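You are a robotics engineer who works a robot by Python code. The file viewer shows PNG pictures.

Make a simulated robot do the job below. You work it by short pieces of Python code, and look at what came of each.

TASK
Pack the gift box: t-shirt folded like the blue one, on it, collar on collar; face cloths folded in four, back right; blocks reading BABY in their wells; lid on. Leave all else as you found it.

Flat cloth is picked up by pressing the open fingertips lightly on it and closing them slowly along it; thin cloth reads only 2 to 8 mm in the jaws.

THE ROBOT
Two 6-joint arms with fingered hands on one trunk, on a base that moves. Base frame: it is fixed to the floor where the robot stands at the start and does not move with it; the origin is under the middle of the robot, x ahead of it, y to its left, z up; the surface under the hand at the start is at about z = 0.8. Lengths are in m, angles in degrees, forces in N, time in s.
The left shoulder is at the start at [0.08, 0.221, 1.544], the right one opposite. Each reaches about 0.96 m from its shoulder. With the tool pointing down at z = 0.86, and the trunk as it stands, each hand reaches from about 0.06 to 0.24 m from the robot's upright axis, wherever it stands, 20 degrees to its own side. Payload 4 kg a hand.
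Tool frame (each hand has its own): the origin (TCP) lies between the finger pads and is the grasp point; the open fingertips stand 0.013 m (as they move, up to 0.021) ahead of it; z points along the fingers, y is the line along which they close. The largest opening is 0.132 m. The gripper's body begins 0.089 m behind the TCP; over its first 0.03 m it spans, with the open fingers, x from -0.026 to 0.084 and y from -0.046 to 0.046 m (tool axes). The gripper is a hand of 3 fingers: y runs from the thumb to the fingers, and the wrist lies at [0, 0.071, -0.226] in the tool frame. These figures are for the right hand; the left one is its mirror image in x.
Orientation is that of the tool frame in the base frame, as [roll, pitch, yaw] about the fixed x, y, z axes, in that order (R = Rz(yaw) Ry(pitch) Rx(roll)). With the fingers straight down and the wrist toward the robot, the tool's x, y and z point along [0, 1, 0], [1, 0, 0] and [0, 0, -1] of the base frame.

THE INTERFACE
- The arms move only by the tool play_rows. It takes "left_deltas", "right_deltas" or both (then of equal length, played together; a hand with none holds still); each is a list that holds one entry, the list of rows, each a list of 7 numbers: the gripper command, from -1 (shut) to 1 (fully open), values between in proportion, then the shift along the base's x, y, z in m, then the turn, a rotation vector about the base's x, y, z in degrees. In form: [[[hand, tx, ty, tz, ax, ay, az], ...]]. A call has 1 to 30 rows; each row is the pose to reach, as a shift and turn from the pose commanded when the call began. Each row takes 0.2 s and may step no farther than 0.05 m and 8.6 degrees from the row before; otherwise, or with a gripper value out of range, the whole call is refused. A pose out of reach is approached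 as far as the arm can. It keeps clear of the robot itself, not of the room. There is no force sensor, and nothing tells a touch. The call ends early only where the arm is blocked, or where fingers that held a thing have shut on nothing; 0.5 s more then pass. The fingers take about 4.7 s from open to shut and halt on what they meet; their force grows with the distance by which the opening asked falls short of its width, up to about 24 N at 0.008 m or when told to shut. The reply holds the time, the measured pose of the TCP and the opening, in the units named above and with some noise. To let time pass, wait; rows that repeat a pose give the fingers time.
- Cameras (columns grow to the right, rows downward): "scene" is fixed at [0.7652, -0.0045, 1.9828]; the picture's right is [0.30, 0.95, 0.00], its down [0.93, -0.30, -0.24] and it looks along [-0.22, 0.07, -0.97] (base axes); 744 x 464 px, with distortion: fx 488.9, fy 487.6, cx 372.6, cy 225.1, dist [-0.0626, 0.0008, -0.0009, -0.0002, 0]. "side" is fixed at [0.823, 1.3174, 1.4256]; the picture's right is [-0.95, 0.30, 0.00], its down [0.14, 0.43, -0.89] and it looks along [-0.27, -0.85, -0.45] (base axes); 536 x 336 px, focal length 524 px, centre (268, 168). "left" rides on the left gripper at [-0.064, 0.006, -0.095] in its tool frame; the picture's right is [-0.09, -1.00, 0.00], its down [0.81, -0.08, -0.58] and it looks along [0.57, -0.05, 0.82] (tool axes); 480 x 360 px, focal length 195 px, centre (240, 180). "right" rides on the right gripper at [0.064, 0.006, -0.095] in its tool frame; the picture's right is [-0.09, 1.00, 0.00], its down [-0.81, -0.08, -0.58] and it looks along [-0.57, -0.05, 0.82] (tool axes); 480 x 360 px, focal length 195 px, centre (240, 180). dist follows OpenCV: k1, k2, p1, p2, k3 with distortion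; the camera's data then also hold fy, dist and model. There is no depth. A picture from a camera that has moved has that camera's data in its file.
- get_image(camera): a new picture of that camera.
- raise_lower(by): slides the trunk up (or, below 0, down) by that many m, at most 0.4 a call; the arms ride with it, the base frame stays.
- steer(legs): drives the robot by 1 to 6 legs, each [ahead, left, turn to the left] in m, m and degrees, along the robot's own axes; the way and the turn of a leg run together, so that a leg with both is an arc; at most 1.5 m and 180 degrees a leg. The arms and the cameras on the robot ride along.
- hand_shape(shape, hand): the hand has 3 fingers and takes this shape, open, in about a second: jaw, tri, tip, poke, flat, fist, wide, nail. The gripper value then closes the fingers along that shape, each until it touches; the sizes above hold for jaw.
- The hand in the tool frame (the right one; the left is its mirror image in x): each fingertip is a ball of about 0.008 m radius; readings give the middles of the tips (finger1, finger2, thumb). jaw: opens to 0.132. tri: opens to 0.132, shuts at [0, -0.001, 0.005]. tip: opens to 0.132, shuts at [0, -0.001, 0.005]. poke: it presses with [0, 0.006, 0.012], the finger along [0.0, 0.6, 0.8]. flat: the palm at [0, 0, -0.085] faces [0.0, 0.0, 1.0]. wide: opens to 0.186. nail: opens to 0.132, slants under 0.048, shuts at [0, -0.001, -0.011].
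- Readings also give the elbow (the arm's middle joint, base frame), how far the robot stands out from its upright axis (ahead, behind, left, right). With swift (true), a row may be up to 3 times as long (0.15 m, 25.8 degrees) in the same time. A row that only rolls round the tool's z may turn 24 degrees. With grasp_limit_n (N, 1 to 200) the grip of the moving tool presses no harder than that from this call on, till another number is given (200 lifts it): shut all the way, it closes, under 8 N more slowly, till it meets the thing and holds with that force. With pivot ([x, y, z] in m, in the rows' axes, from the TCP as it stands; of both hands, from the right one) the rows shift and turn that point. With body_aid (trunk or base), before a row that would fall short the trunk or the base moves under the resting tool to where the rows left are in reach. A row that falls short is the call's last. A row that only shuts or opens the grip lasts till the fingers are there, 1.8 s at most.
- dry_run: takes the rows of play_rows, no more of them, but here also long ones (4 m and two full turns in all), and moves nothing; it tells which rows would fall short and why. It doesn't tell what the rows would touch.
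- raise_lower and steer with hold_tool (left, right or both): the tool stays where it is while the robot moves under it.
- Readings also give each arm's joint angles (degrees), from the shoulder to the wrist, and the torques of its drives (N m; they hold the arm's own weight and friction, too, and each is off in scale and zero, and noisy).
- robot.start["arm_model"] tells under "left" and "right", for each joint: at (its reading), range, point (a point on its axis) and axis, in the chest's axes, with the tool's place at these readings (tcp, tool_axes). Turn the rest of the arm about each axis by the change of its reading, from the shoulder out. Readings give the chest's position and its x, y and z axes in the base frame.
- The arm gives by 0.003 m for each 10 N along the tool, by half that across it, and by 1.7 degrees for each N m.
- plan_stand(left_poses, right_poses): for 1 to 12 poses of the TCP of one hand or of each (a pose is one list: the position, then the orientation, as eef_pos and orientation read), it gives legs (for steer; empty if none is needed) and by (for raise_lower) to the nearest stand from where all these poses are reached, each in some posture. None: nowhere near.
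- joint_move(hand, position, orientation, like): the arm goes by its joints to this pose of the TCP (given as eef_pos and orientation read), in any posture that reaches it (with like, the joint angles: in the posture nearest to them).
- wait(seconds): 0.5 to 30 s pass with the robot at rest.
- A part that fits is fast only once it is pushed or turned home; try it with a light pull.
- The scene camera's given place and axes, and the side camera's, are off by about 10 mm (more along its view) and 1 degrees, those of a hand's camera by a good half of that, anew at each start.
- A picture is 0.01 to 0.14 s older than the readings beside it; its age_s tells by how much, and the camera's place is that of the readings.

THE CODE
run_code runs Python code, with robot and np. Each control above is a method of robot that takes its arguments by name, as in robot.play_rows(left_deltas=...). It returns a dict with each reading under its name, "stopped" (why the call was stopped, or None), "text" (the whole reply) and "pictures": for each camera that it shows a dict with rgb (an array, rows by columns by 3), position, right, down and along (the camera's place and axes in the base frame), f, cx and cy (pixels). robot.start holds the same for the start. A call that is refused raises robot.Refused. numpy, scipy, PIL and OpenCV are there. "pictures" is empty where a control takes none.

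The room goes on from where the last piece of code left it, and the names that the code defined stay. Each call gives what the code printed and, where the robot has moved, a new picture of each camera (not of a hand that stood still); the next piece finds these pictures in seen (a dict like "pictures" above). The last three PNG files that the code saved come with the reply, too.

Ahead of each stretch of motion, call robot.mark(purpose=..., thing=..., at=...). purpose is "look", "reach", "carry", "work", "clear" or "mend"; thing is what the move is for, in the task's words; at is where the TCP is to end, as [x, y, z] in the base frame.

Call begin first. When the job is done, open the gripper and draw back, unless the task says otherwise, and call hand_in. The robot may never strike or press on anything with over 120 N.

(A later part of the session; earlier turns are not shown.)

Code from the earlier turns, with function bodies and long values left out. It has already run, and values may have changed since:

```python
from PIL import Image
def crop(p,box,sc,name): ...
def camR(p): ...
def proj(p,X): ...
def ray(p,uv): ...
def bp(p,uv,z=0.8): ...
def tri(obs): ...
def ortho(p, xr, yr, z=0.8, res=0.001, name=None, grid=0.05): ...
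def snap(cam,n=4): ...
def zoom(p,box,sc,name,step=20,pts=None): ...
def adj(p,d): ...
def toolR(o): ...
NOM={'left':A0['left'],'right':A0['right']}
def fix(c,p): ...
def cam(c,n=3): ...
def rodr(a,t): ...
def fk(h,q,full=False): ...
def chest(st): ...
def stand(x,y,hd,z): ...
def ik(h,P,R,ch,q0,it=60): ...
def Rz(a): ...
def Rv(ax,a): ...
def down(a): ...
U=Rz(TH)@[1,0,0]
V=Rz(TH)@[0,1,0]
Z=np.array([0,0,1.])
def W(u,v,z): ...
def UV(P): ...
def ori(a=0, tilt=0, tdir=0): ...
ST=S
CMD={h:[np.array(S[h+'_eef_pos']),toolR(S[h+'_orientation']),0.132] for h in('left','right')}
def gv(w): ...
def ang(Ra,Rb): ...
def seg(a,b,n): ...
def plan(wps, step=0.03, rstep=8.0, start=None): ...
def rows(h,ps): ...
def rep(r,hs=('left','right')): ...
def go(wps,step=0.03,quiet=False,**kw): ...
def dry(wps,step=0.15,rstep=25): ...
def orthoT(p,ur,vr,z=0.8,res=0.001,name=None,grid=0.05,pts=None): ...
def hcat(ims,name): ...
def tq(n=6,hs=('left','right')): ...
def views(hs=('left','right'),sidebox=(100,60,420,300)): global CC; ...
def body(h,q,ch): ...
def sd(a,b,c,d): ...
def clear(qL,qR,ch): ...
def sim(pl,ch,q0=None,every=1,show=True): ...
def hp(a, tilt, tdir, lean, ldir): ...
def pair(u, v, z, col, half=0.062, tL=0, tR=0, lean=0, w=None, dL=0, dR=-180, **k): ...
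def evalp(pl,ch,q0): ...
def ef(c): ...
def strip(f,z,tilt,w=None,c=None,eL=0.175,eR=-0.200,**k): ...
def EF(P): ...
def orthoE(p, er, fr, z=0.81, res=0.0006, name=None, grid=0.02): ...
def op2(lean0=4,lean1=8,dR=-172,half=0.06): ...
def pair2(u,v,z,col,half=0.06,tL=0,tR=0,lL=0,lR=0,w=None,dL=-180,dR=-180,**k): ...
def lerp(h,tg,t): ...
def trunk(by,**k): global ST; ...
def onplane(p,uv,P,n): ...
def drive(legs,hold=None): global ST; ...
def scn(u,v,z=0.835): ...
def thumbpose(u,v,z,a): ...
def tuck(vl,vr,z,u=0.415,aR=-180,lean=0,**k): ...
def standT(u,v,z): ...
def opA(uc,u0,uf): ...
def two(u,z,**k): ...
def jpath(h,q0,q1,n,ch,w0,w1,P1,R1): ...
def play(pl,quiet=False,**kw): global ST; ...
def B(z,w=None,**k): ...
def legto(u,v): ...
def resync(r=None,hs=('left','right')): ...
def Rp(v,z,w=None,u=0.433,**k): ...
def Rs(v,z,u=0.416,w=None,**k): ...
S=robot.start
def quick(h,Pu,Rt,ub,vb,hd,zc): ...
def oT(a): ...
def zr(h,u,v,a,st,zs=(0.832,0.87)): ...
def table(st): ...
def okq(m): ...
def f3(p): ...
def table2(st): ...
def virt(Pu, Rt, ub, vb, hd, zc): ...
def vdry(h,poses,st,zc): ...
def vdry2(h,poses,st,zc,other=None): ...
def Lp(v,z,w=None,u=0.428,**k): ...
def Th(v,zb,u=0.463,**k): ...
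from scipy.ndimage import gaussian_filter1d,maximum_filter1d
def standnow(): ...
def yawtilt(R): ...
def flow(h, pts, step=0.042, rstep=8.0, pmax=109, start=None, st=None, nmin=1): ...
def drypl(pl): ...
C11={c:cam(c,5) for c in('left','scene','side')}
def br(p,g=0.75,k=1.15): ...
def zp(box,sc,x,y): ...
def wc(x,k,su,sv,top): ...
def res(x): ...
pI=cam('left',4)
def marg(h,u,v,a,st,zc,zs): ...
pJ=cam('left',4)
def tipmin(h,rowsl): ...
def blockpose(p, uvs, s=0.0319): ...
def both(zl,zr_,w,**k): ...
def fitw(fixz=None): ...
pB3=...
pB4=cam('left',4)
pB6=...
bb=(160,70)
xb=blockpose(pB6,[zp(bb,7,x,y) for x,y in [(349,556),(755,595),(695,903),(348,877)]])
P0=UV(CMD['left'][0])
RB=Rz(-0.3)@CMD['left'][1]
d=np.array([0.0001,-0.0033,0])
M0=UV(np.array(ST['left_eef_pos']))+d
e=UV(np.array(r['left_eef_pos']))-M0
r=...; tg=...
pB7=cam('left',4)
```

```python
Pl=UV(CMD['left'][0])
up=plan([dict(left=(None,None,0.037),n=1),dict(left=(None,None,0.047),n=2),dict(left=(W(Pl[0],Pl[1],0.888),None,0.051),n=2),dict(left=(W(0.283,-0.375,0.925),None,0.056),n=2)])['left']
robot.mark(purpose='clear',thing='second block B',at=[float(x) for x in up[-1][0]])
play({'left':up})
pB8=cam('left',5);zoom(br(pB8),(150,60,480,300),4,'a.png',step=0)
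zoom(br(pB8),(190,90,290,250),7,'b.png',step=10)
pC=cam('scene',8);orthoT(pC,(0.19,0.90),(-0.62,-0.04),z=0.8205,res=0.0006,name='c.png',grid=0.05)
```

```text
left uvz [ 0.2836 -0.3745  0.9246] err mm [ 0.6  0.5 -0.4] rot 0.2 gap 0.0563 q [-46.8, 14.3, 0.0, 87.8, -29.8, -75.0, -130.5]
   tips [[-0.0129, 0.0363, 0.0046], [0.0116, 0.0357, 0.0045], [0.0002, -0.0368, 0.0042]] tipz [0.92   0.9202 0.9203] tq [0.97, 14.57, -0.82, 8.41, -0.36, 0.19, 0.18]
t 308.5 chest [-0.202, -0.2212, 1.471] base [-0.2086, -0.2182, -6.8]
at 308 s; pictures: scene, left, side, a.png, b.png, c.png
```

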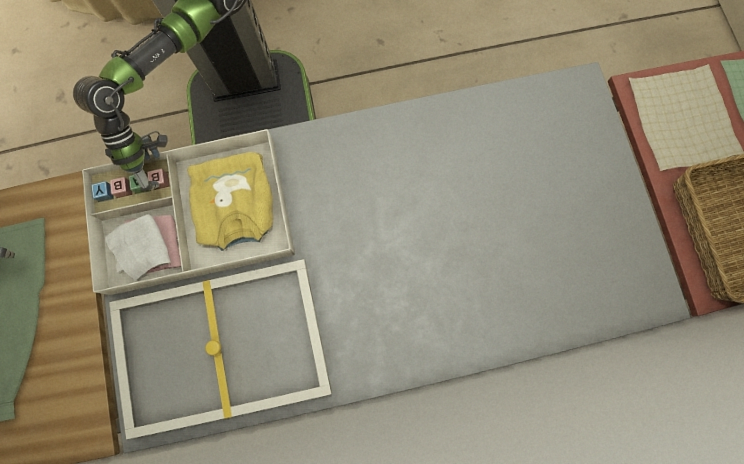

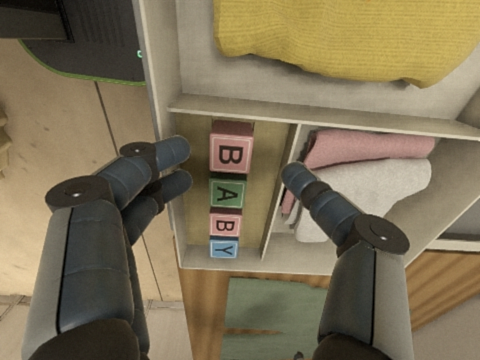

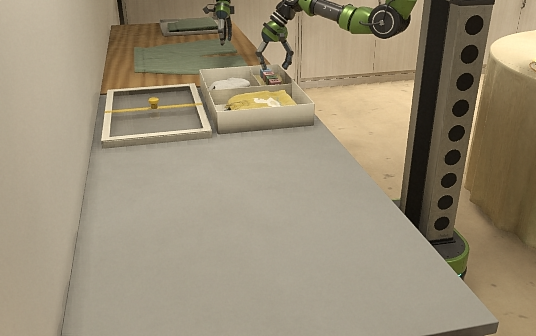

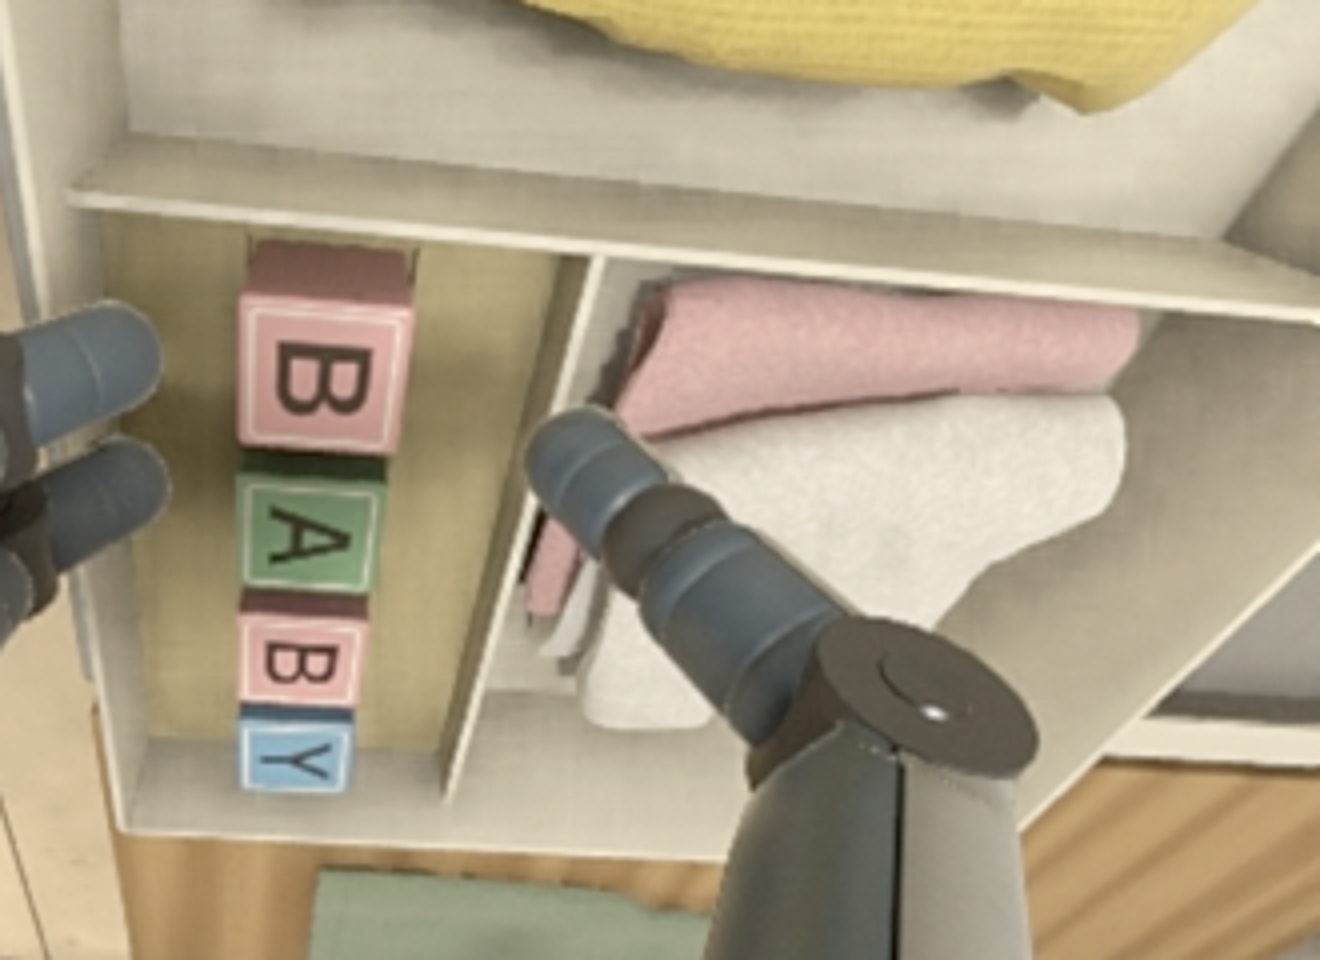

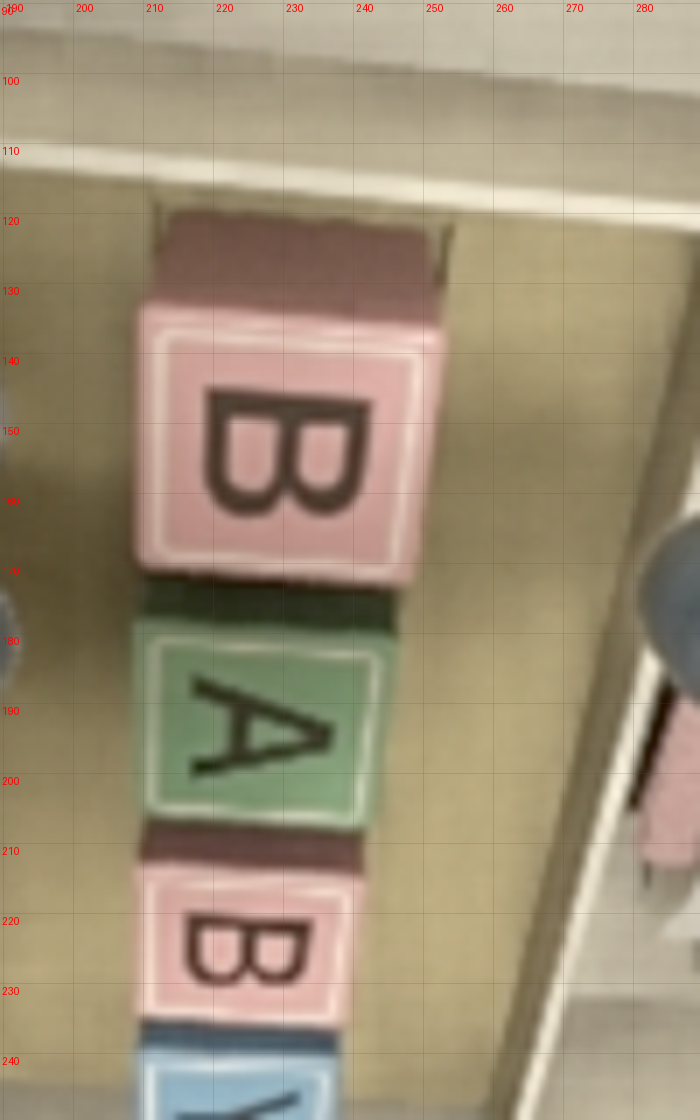

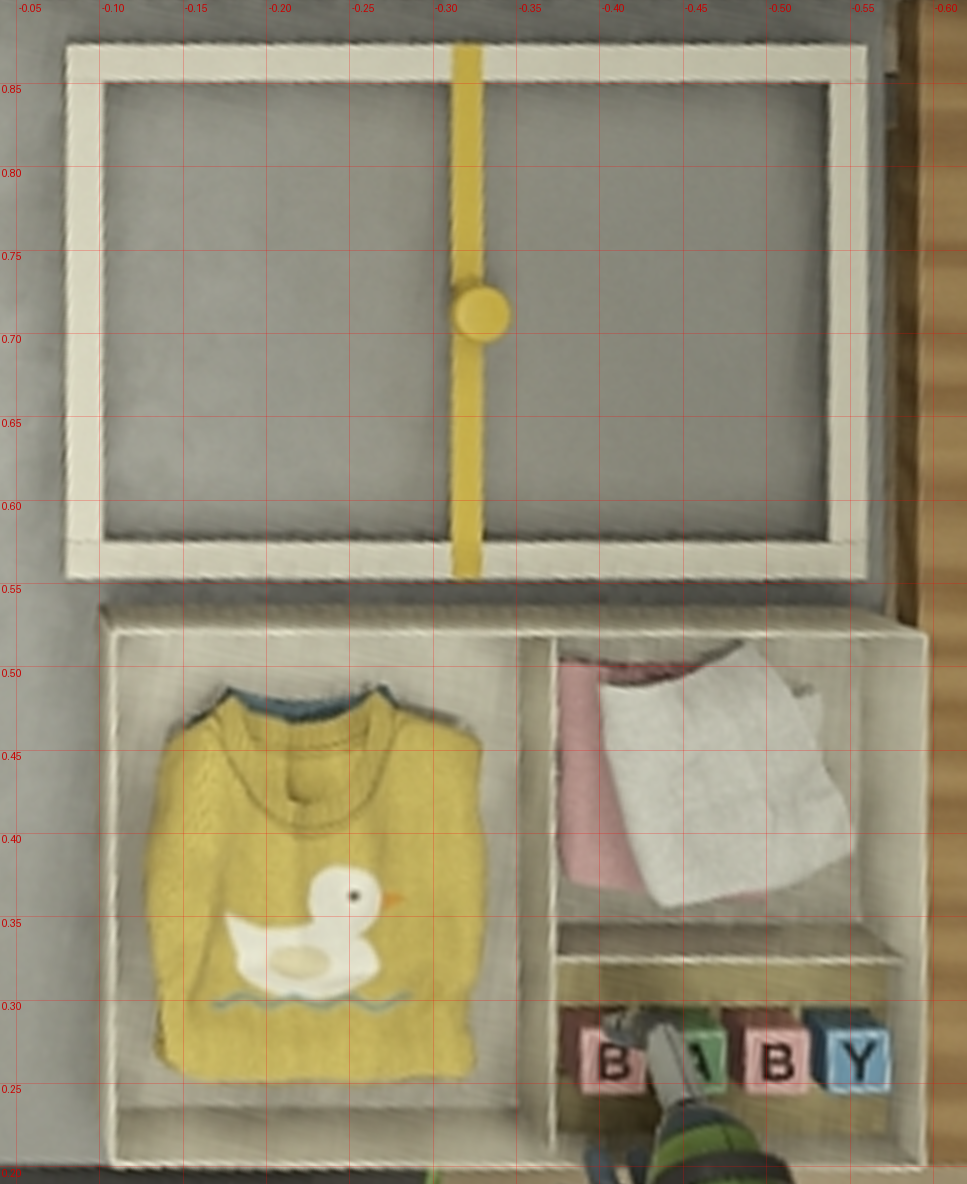

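```python
bb=(190,90)
for c in ([(160,331),(419,352),(391,571),(157,556)],[(155,639),(380,651),(359,816),(153,805)],[(153,878),(350,889),(335,1018),(151,1007)]): blockpose(pB8,[zp(bb,7,x,y) for x,y in c])
ims=[Image.fromarray(br(p)['rgb']).crop(b).resize(((b[2]-b[0])*3,(b[3]-b[1])*3),Image.BICUBIC) for p,b in [(pB3,(290,0,480,240)),(pB4,(290,0,480,240)),(pB6,(290,90,480,330))]]
hcat(ims,'a.png')
ims=[Image.fromarray(br(p)['rgb']).crop(b).resize(((b[2]-b[0])*4,(b[3]-b[1])*4),Image.BICUBIC) for p,b in [(pJ,(0,80,190,290)),(pI,(0,80,190,290))]]
hcat(ims,'b.png')
zoom(pC,(90,205,195,292),11,'c.png',step=0)
```

```text
level fit [ 0.2769 -0.3934  0.8644  0.3302] rms 0.15 | free [ 0.2769 -0.3938  0.8635  0.0648 -1.5555  1.1507]
level fit [ 0.2769 -0.4396  0.8637  0.5707] rms 0.15 | free [ 0.2769 -0.4394  0.8639  0.1214  0.2818  1.4544]
level fit [ 0.2771 -0.4867  0.8644  0.3009] rms 0.07 | free [ 0.2771 -0.4865  0.8645  0.2732  0.1153  0.0742]
at 308 s; pictures: a.png, b.png, c.png
```

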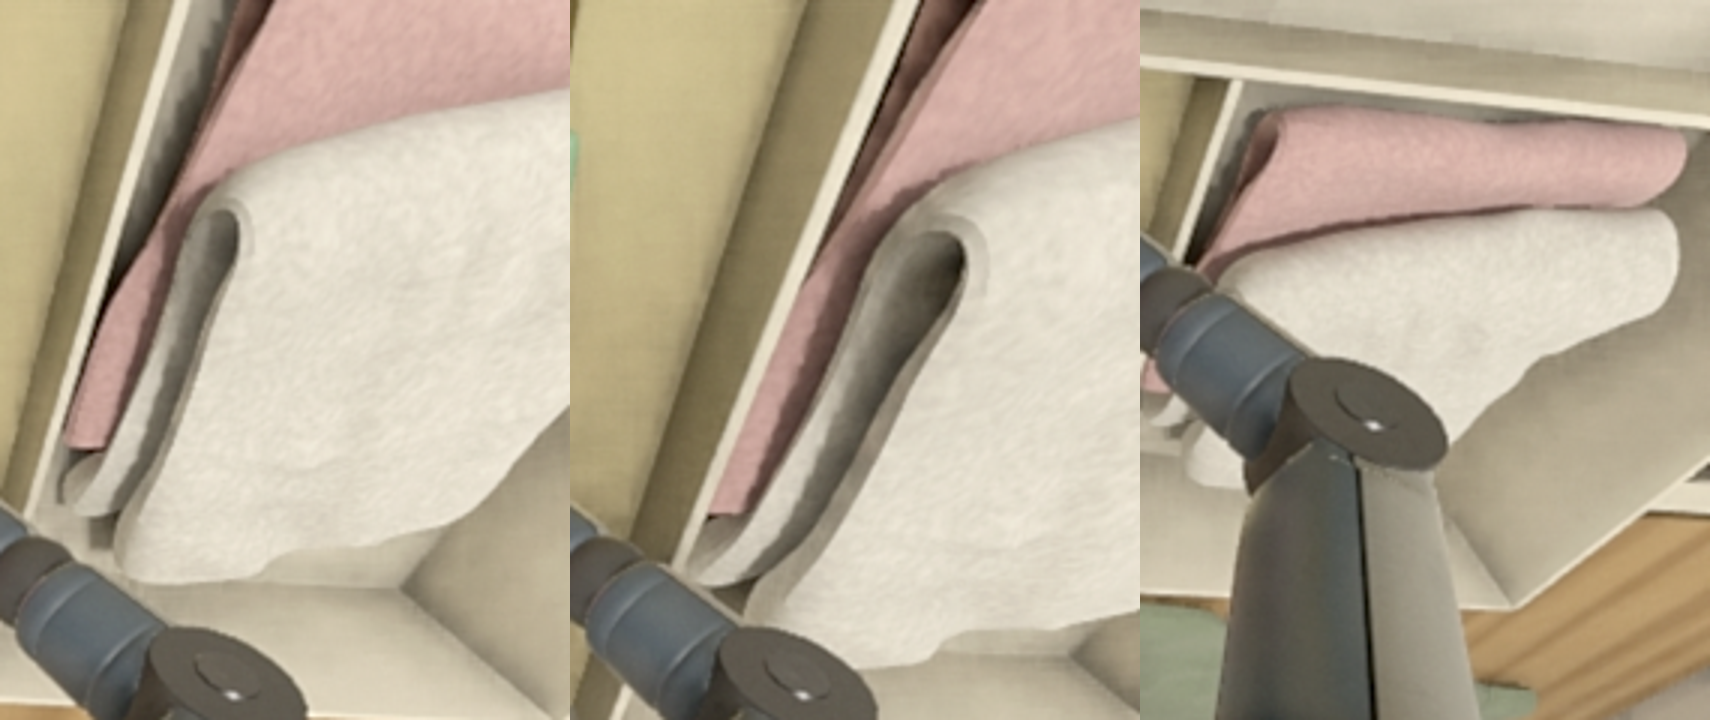

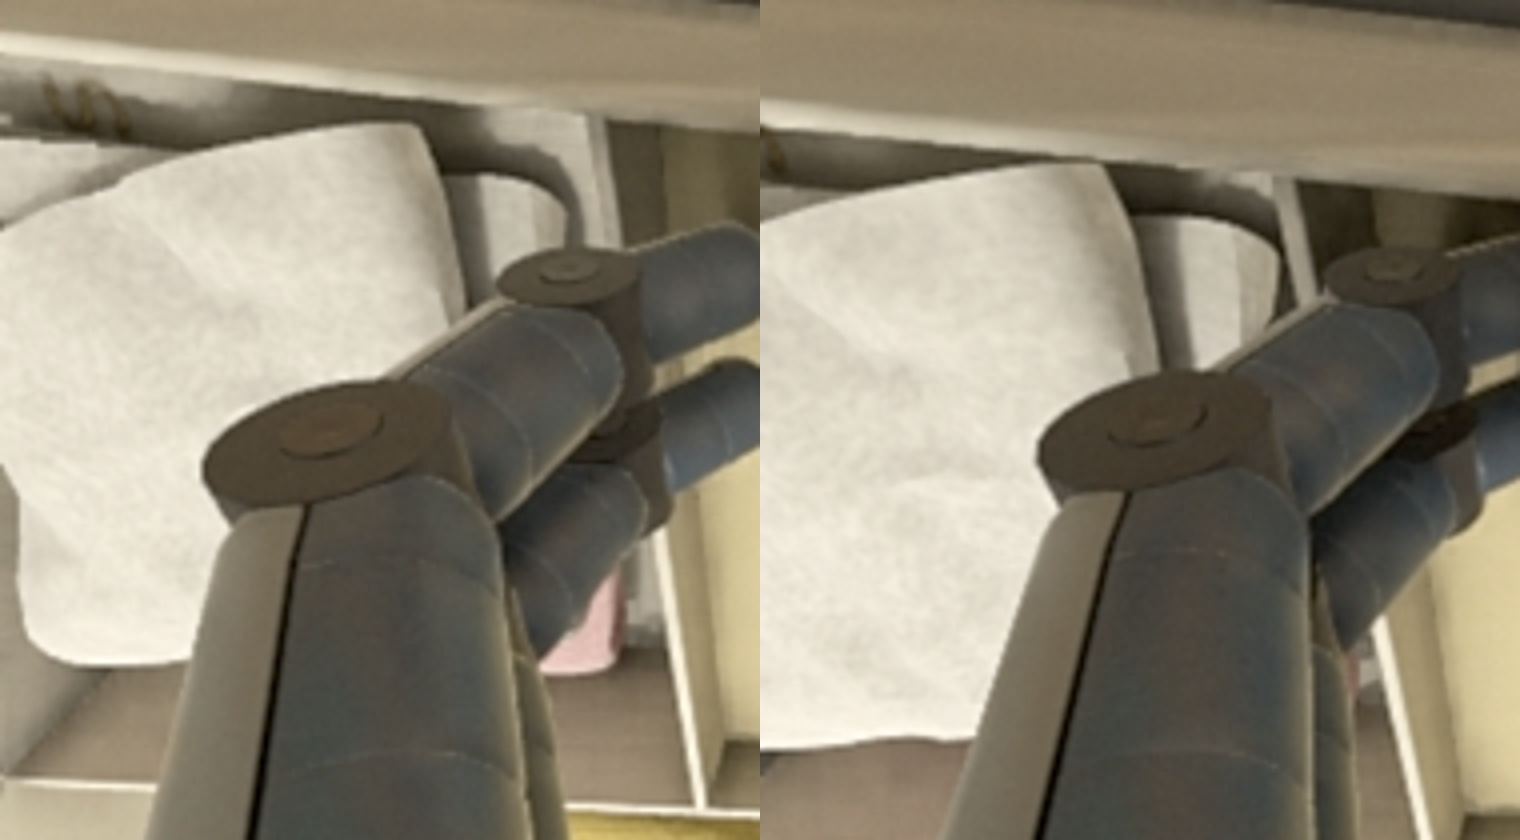

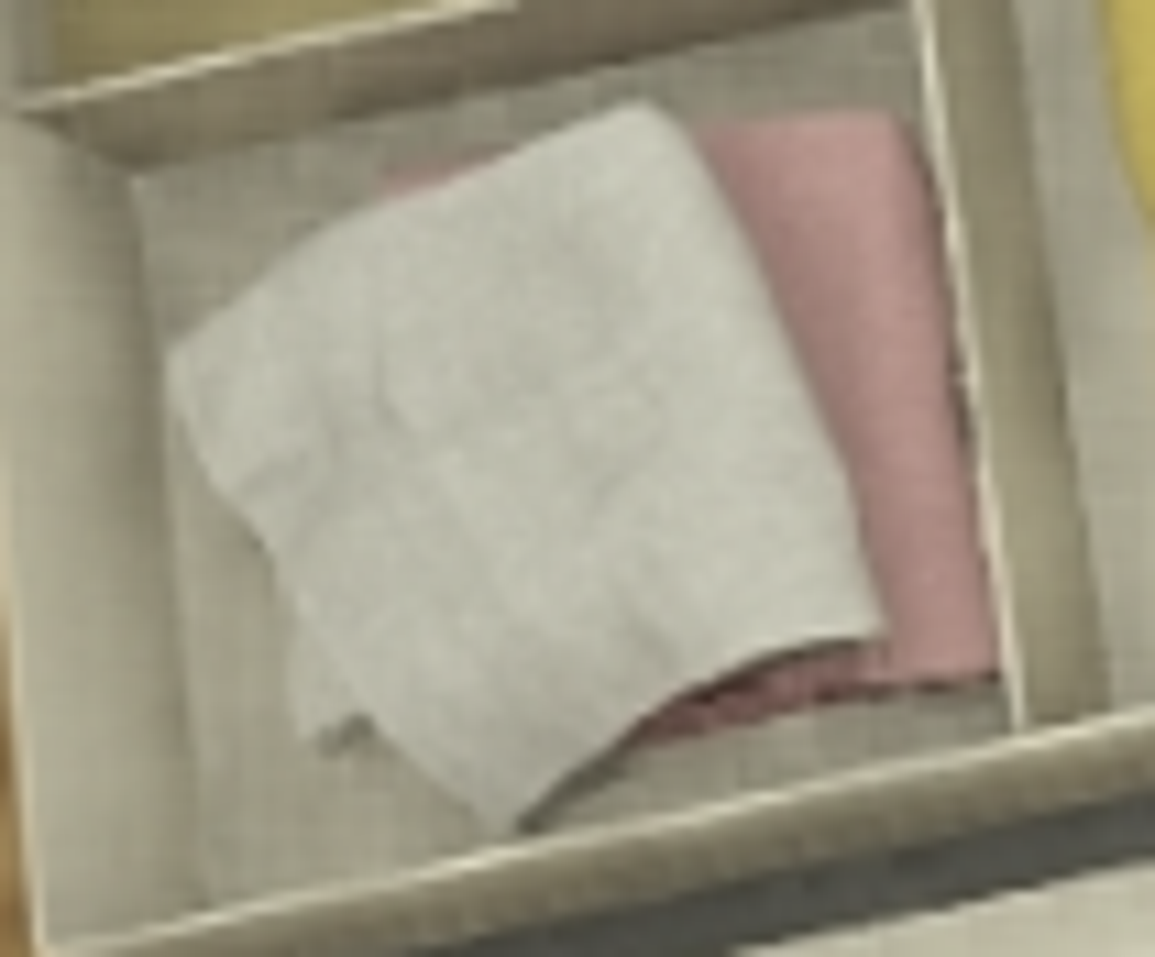

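```python
from scipy.ndimage import map_coordinates
def prof(p,z,fixed,rng,span,axis,n=60,res_=0.0002):
    # mean brightness across an edge; axis 'u': scan along u (edge runs along v)
    g=p['rgb'].astype(float).mean(2);s=np.arange(fixed-rng,fixed+rng,res_);t=np.linspace(*span,n)
    A,B=np.meshgrid(s,t);u,v=(A,B) if axis=='u' else (B,A)
    X=u[...,None]*U+v[...,None]*V+z*Z;q=proj(p,X)
    return s,map_coordinates(g,[q[...,1],q[...,0]],order=3,mode='nearest').mean(0)
def edge(p,z,fixed,span,axis,sign,rng=0.006):
    s,f=prof(p,z,fixed,rng,span,axis);d=np.gradient(gaussian_filter1d(f,2))*sign;i=np.argmax(d);w=np.clip(d-0.5*d[i],0,None);w[np.abs(s-s[i])>0.003]=0
    return float((s*w).sum()/w.sum())
def ridge(p,z,fixed,span,axis,rng=0.006):
    s,f=prof(p,z,fixed,rng,span,axis);d=-np.gradient(np.gradient(gaussian_filter1d(f,4)));d[:6]=0;d[-6:]=0;return float(s[np.argmax(d)])
def lidfit(p,z,uc,vc,skip=()):
    # inner edges of the lid's frame (window) and outer edges
    o={}
    for nm,fx,sp,ax,sg in [('farL',uc+.160,(vc+.05,vc+.21),'u',-1),('farR',uc+.160,(vc-.21,vc-.05),'u',-1),('nearL',uc-.160,(vc+.05,vc+.21),'u',1),('nearR',uc-.160,(vc-.21,vc-.05),'u',1),('leftF',vc+.24,(uc+.03,uc+.13),'v',-1),('leftN',vc+.24,(uc-.13,uc-.03),'v',-1),('rightF',vc-.24,(uc+.03,uc+.13),'v',1),('rightN',vc-.24,(uc-.13,uc-.03),'v',1)]:
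        o[nm]=round(edge(p,z,fx,sp,ax,sg),4)
    return o
pBox=C11['scene']
print('lid',lidfit(pC,0.8205,0.713,-0.32))
for p in(pC,pBox):
    o={}
    for nm,fx,sp,ax in [('farL',0.529,(-0.28,-0.12),'u'),('farR',0.529,(-0.55,-0.39),'u'),('nearL',0.222,(-0.28,-0.12),'u'),('nearR',0.222,(-0.55,-0.47),'u'),('leftF',-0.102,(0.40,0.51),'v'),('leftN',-0.102,(0.24,0.35),'v'),('rightF',-0.568,(0.40,0.51),'v'),('rightN',-0.568,(0.24,0.35),'v')]:
        o[nm]=round(ridge(p,0.872,fx,sp,ax),4)
    print('rim',o)
zoom(cam('side',8),(135,85,175,120),24,'a.png',step=5)
for st in [(0.06,-0.17,-2.3),(0.06,-0.2,-2.3),(0.03,-0.18,-2.3)]:
    for a in(-105,-120,-135): print(st,a,round(marg('right',0.713,-0.32,a,st,1.471,(0.832,0.92)),1),round(marg('right',0.375,-0.335,a,st,1.471,(0.87,0.93)),1))
```

```text
lid {'farL': 0.8736, 'farR': 0.8735, 'nearL': 0.553, 'nearR': 0.5528, 'leftF': -0.0797, 'leftN': -0.0797, 'rightF': -0.56, 'rightN': -0.5601}
rim {'farL': 0.532, 'farR': 0.531, 'nearL': 0.2262, 'nearR': 0.2248, 'leftF': -0.101, 'leftN': -0.1004, 'rightF': -0.566, 'rightN': -0.5656}
rim {'farL': 0.5312, 'farR': 0.531, 'nearL': 0.2256, 'nearR': 0.2254, 'leftF': -0.1012, 'leftN': -0.1014, 'rightF': -0.5664, 'rightN': -0.5662}
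(0.06, -0.17, -2.3) -105 1.2 2.1
(0.06, -0.17, -2.3) -120 1.8 2.5
(0.06, -0.17, -2.3) -135 2.4 3.1
(0.06, -0.2, -2.3) -105 1.1 2.9
(0.06, -0.2, -2.3) -120 1.8 3.4
(0.06, -0.2, -2.3) -135 2.3 3.5
(0.03, -0.18, -2.3) -105 -9 2.2
(0.03, -0.18, -2.3) -120 0.6 2.4
(0.03, -0.18, -2.3) -135 1.2 2.9
at 308 s; pictures: a.png
```

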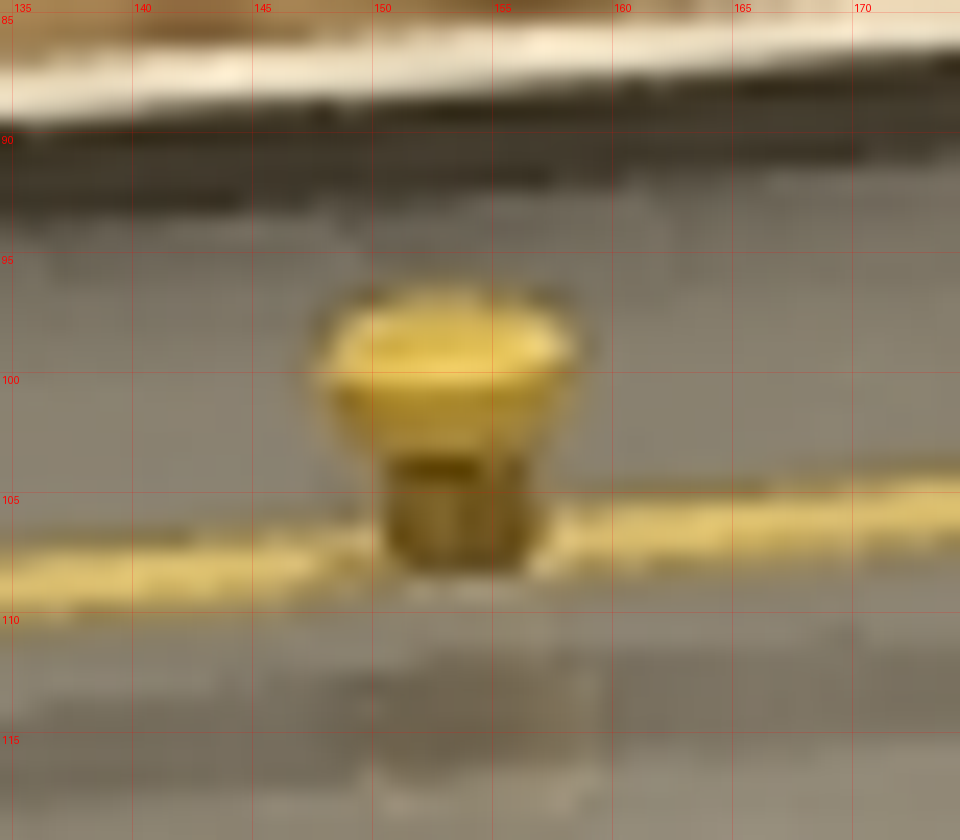

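```python
sta,zc=standnow();S5=(0.065,-0.185);off=np.array([sta[0]-S5[0],sta[1]-S5[1]])
fl=flow('left',[(0.26,-0.2,0.935,-168,0.058),(0.45+off[0],0.05+off[1],0.935,-152,0.06)],step=0.04)
fr_=flow('right',[(0.43,-0.58,0.935,-120,0.062),(0.713+off[0],-0.32+off[1],0.905,-130,0.06)],step=0.04)
N=max(len(fl),len(fr_)+2)
pl={'left':fl+[fl[-1]]*(N-len(fl)),'right':[list(CMD['right'])]*(N-len(fr_))+fr_}
q=sim(pl,chest(ST),every=3)
# the later poses, seen from the coming stand
later=[[W(0.713+off[0],-0.32+off[1],0.84),ori(-130),0.05],[W(0.713+off[0],-0.32+off[1],0.935),ori(-130),0.05],[W(0.54+off[0],-0.33+off[1],0.935),ori(-130),0.05],[W(0.378+off[0],-0.334+off[1],0.935),ori(-130),0.05],[W(0.378+off[0],-0.334+off[1],0.875),ori(-130),0.05]]
if drypl({'left':pl['left']+[fl[-1]]*5,'right':pl['right']+later}):
    robot.mark(purpose='reach',thing='lid knob',at=[float(x) for x in W(0.713,-0.32,0.841)])
    play(pl,quiet=True)
    r=drive(legto(*S5))
    print(standnow())
    views(['left','right'])
```

```text
left rows 11 max step [0.036 2.729] max tilt 0
right rows 11 max step [0.037 1.733] max tilt 0
0  l [-44, 11, 93, -29, -76, -132] e0.000 dq5 r [35, 40, 49, 39, -99, 78] e0.000 dq1 (np.float64(0.181), 3, 0)
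3  l [-35, 0, 107, -28, -79, -135] e0.000 dq4 r [28, 33, 62, 40, -97, 89] e0.000 dq5 (np.float64(0.223), 3, 0)
6  l [-24, -10, 118, -27, -77, -138] e0.000 dq4 r [18, 26, 72, 39, -90, 103] e0.000 dq5 (np.float64(0.261), 3, 0)
9  l [-8, -20, 125, -23, -72, -144] e0.000 dq6 r [6, 23, 75, 36, -79, 116] e0.000 dq4 (np.float64(0.303), 3, 0)
12  l [-1, -22, 127, -21, -70, -148] e0.000 dq0 r [-6, 24, 70, 30, -67, 129] e0.000 dq4 (np.float64(0.286), 3, 1)
worst 0.0001 clear (np.float64(0.181), 3, 0)
18 ['every row is in reach']
left uvz [0.4467 0.0502 0.9366] err mm [-8.  -3.1  1.6] rot 0.2 gap 0.0592 q [-1.7, -22.9, 0.0, 127.7, -21.2, -70.7, -147.2]
   tips [[-0.0118, 0.0368, 0.0049], [0.0121, 0.037, 0.0055], [-0.0002, -0.0392, 0.0044]] tipz [0.9317 0.931  0.9323] tq [1.18, 2.31, -0.46, 7.89, -0.24, 0.42, 0.17]
right uvz [ 0.7087 -0.3223  0.9061] err mm [-9.1 -5.6  1.1] rot 0.2 gap 0.0603 q [-5.7, 22.9, 0.0, 71.9, 30.1, -67.6, 129.0]
   tips [[0.0119, 0.0379, 0.0042], [-0.0123, 0.0382, 0.0052], [0.0001, -0.0389, 0.0022]] tipz [0.9018 0.9008 0.904 ] tq [0.99, 24.72, 0.73, 11.97, 0.33, 0.68, 0.07]
t 314.8 chest [0.052, -0.1904, 1.4711] base [0.0553, -0.1866, -6.8]
((np.float64(0.06976999581825785), np.float64(-0.18168598648085185), -2.3), 1.4711)
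at 315 s; pictures: scene, right, left, side, a.png, b.png
```

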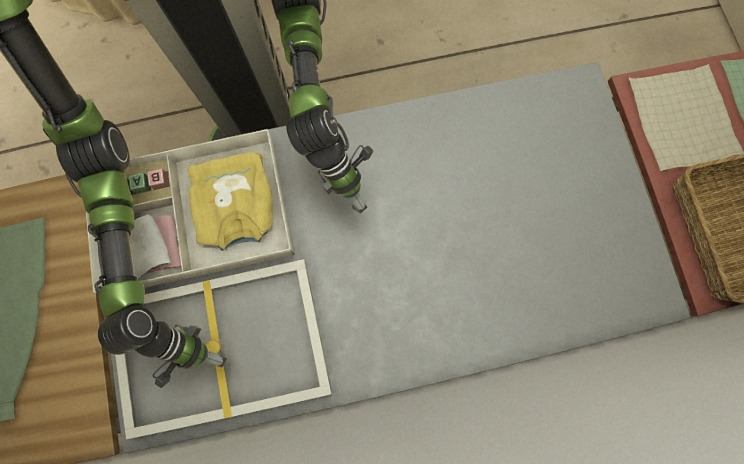

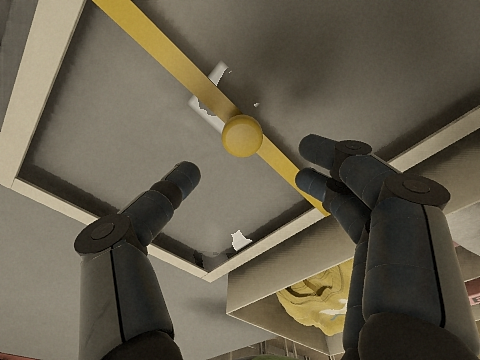

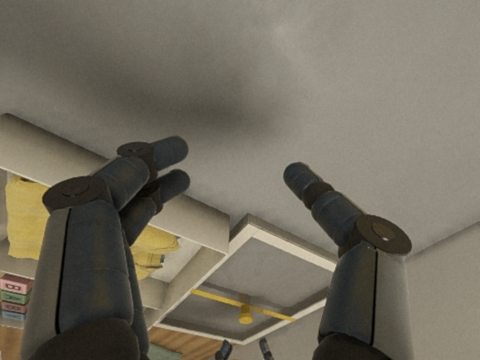

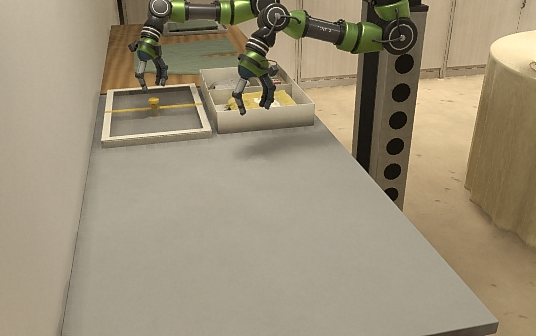

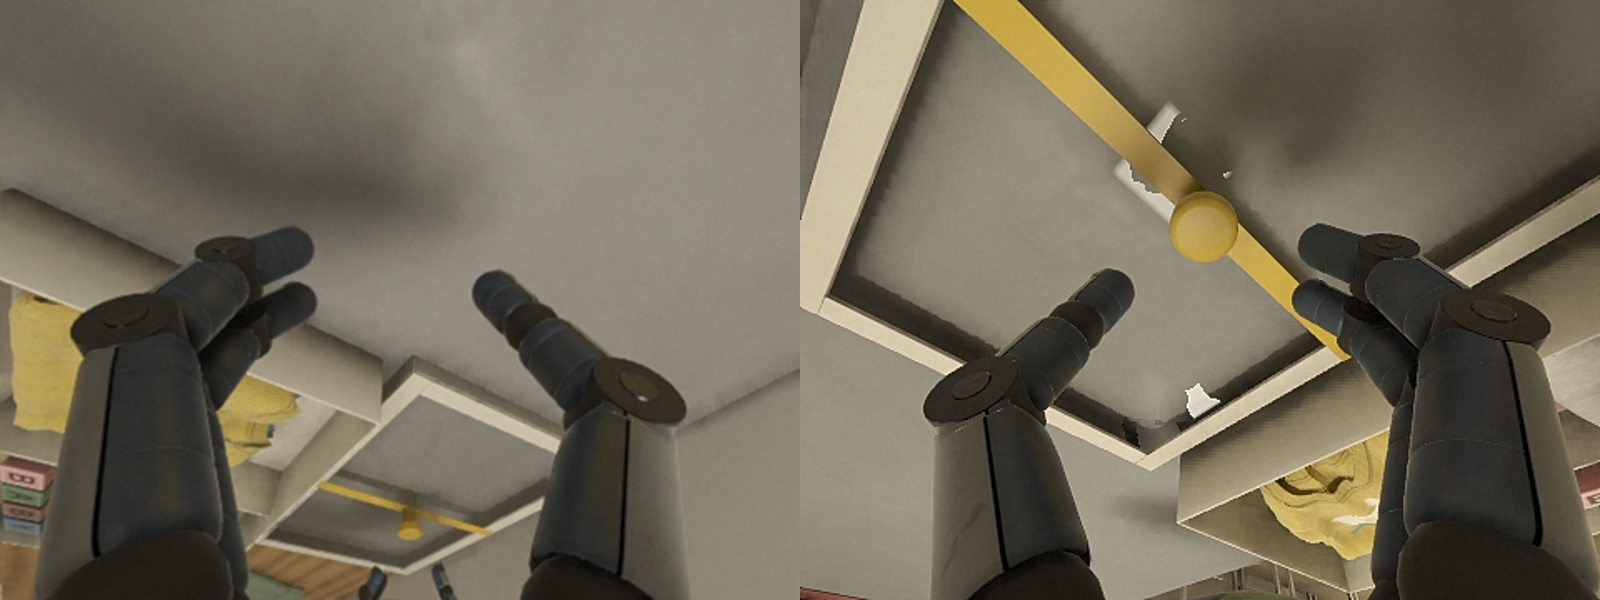

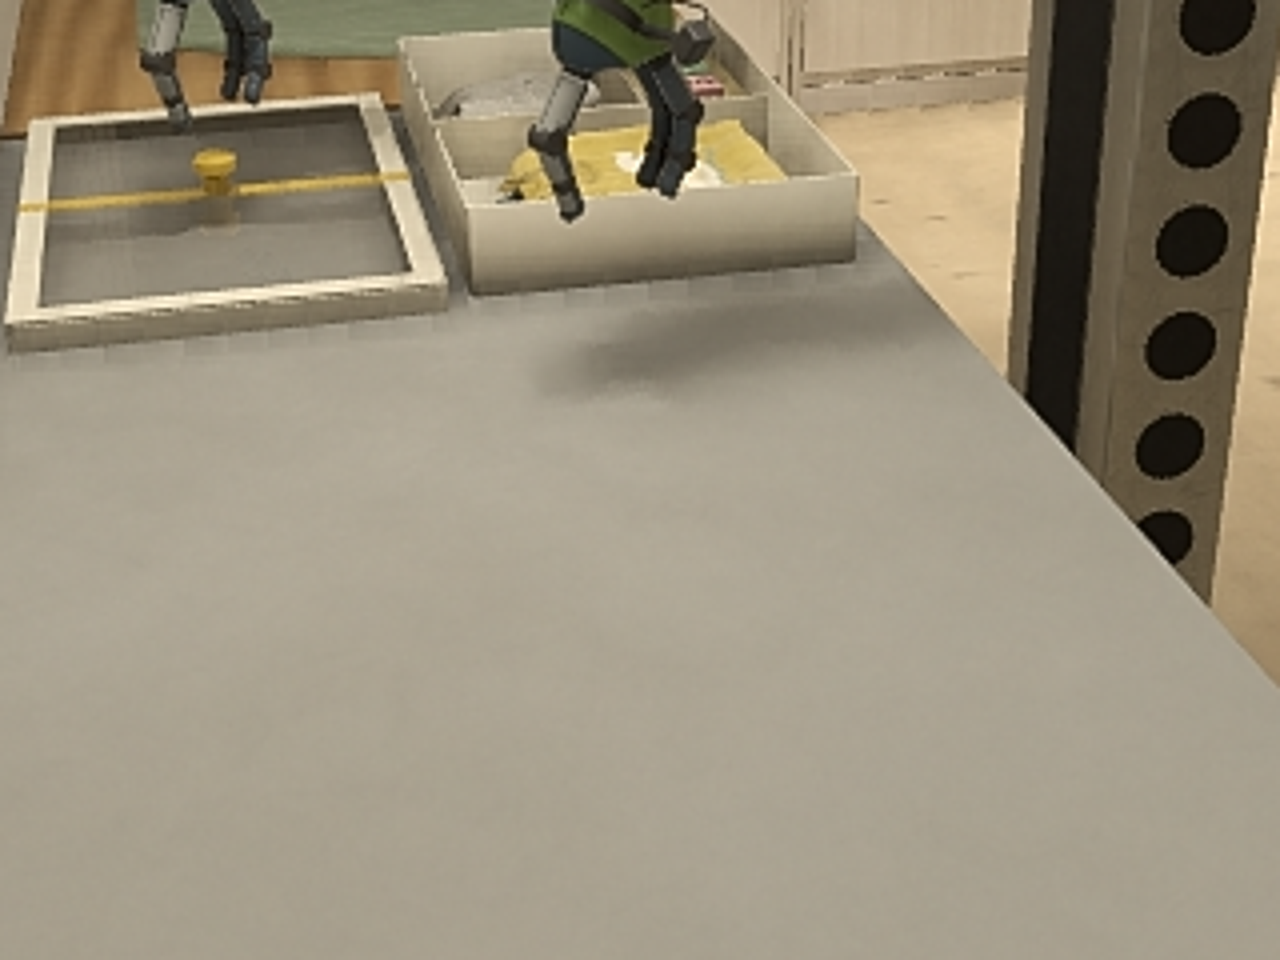

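```python
def tcpfrom(h,praw):
    Rt=camR(praw).T@camR(NOM[h])@toolR(S[h+'_orientation'])
    o=toolR(S[h+'_orientation']).T@(NOM[h]['position']-np.array(S[h+'_eef_pos']))
    return praw['position']-Rt@o,Rt
for h in('left','right'):
    Ps=[tcpfrom(h,snap(h,1)) for i in range(3)];print(h,[np.round(UV(p[0]),4).tolist() for p in Ps],yawtilt(Ps[-1][1]))
    CMD[h][0]=np.mean([p[0] for p in Ps],0);CMD[h][1]=Ps[-1][1]
pK=cam('right',5)
hcat([orthoT(br(pK),(0.683,0.743),(-0.35,-0.29),z=0.849,res=0.0001,grid=0.01),orthoT(br(pK),(0.683,0.743),(-0.35,-0.29),z=0.8205,res=0.0001,grid=0.01)],'a.png')
orthoT(br(pK),(0.50,0.90),(-0.45,-0.05),z=0.8205,res=0.0004,grid=0.05,name='b.png')
zoom(br(cam('left',5)),(215,285,285,340),14,'c.png',step=10)
```

```text
left [[0.4461, 0.0507, 0.9368], [0.4461, 0.0507, 0.9368], [0.4461, 0.0507, 0.9368]] (np.float64(-151.99257570604146), array([ 0.0915,  0.0117, -0.    ]))
right [[0.7091, -0.3212, 0.9059], [0.7091, -0.3212, 0.9059], [0.7091, -0.3212, 0.9059]] (np.float64(-130.2644533986769), array([-0.053 , -0.0967,  0.    ]))
at 315 s; pictures: a.png, b.png, c.png
```

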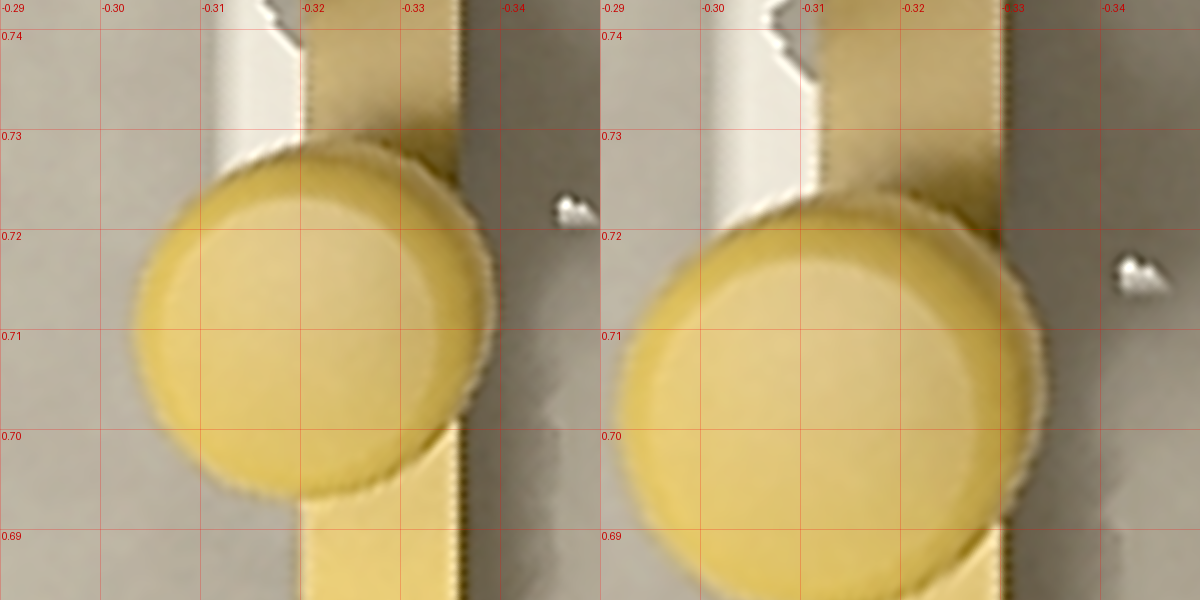

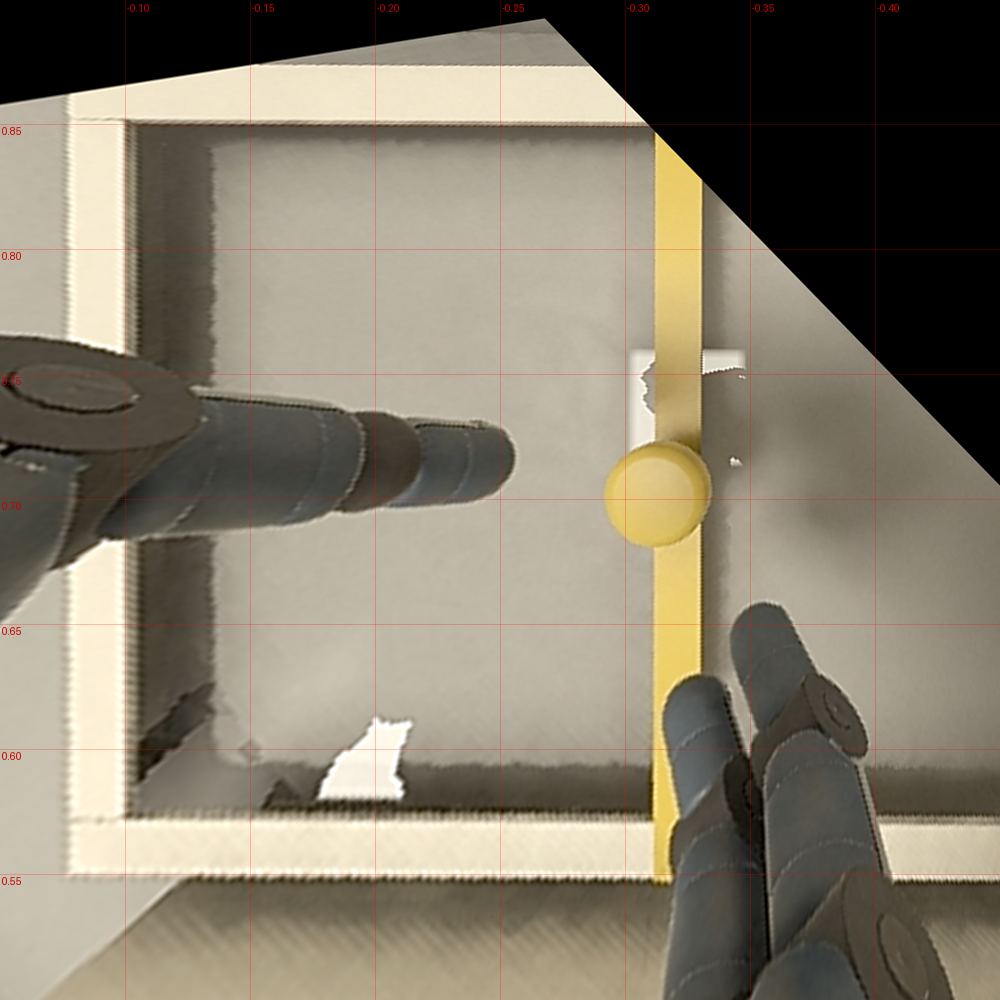

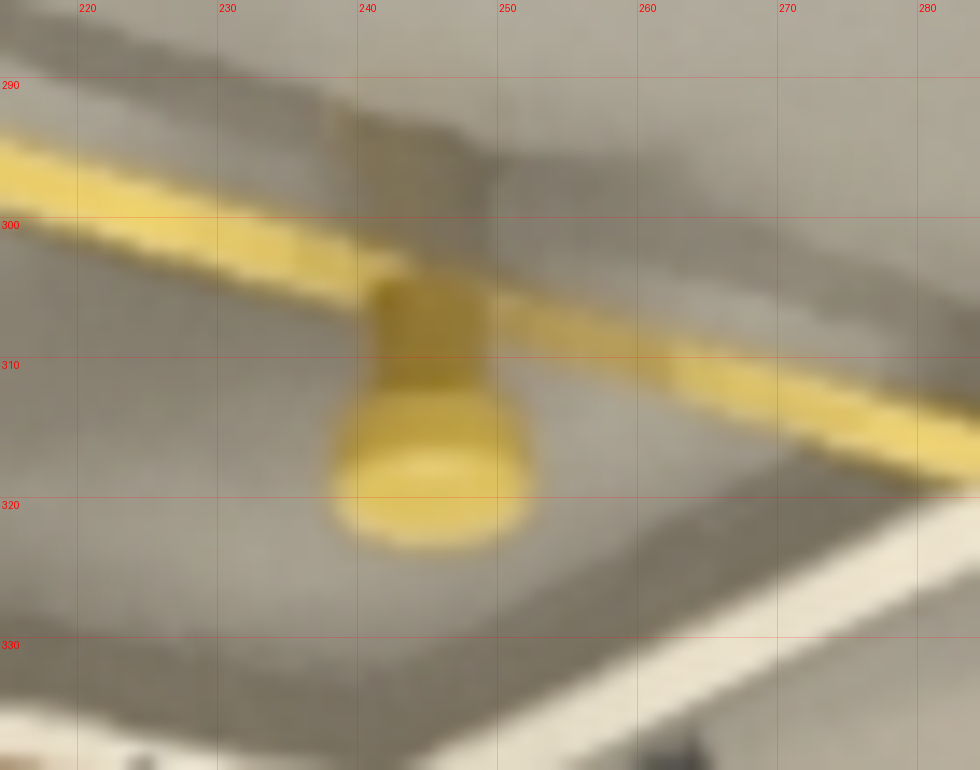

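```python
RK=ori(-130.2);K=np.array([0.7138,-0.3193])
go([dict(right=(W(*K,0.875),RK,0.056),n=2),dict(right=(W(*K,0.8432),RK,0.046),n=3),dict(right=(None,None,0.036),n=2)],quiet=True,grasp_limit_n=20)
r=go([dict(right=(None,None,0.008),n=1),dict(right=(None,None,0.008),n=2)],grasp_limit_n=20)
pK2=cam('right',4);zoom(br(pK2),(170,100,330,240),6,'a.png',step=10)
zoom(cam('side',5),(90,70,230,155),9,'b.png',step=10)
print(lidfit(cam('scene',5),0.8205,0.713,-0.32))
```

```text
right uvz [ 0.7158 -0.3198  0.8412] err mm [ 2.  -0.5 -2. ] rot 0.2 gap 0.018 q [-6.0, 25.6, 0.0, 57.1, 33.2, -57.4, 122.2]
   tips [[0.0117, 0.0129, 0.0045], [-0.0121, 0.0165, 0.0055], [0.0, -0.0148, 0.0035]] tipz [0.8367 0.8358 0.8376] tq [0.41, 26.29, 0.87, 12.34, 0.48, 0.74, 0.04]
t 318.6 chest [0.0559, -0.1899, 1.471] base [0.0557, -0.1866, -6.8]
{'farL': 0.874, 'farR': 0.8736, 'nearL': 0.5532, 'nearR': 0.5529, 'leftF': -0.08, 'leftN': -0.0798, 'rightF': -0.5606, 'rightN': -0.5602}
at 319 s; pictures: scene, right, side, a.png, b.png
```

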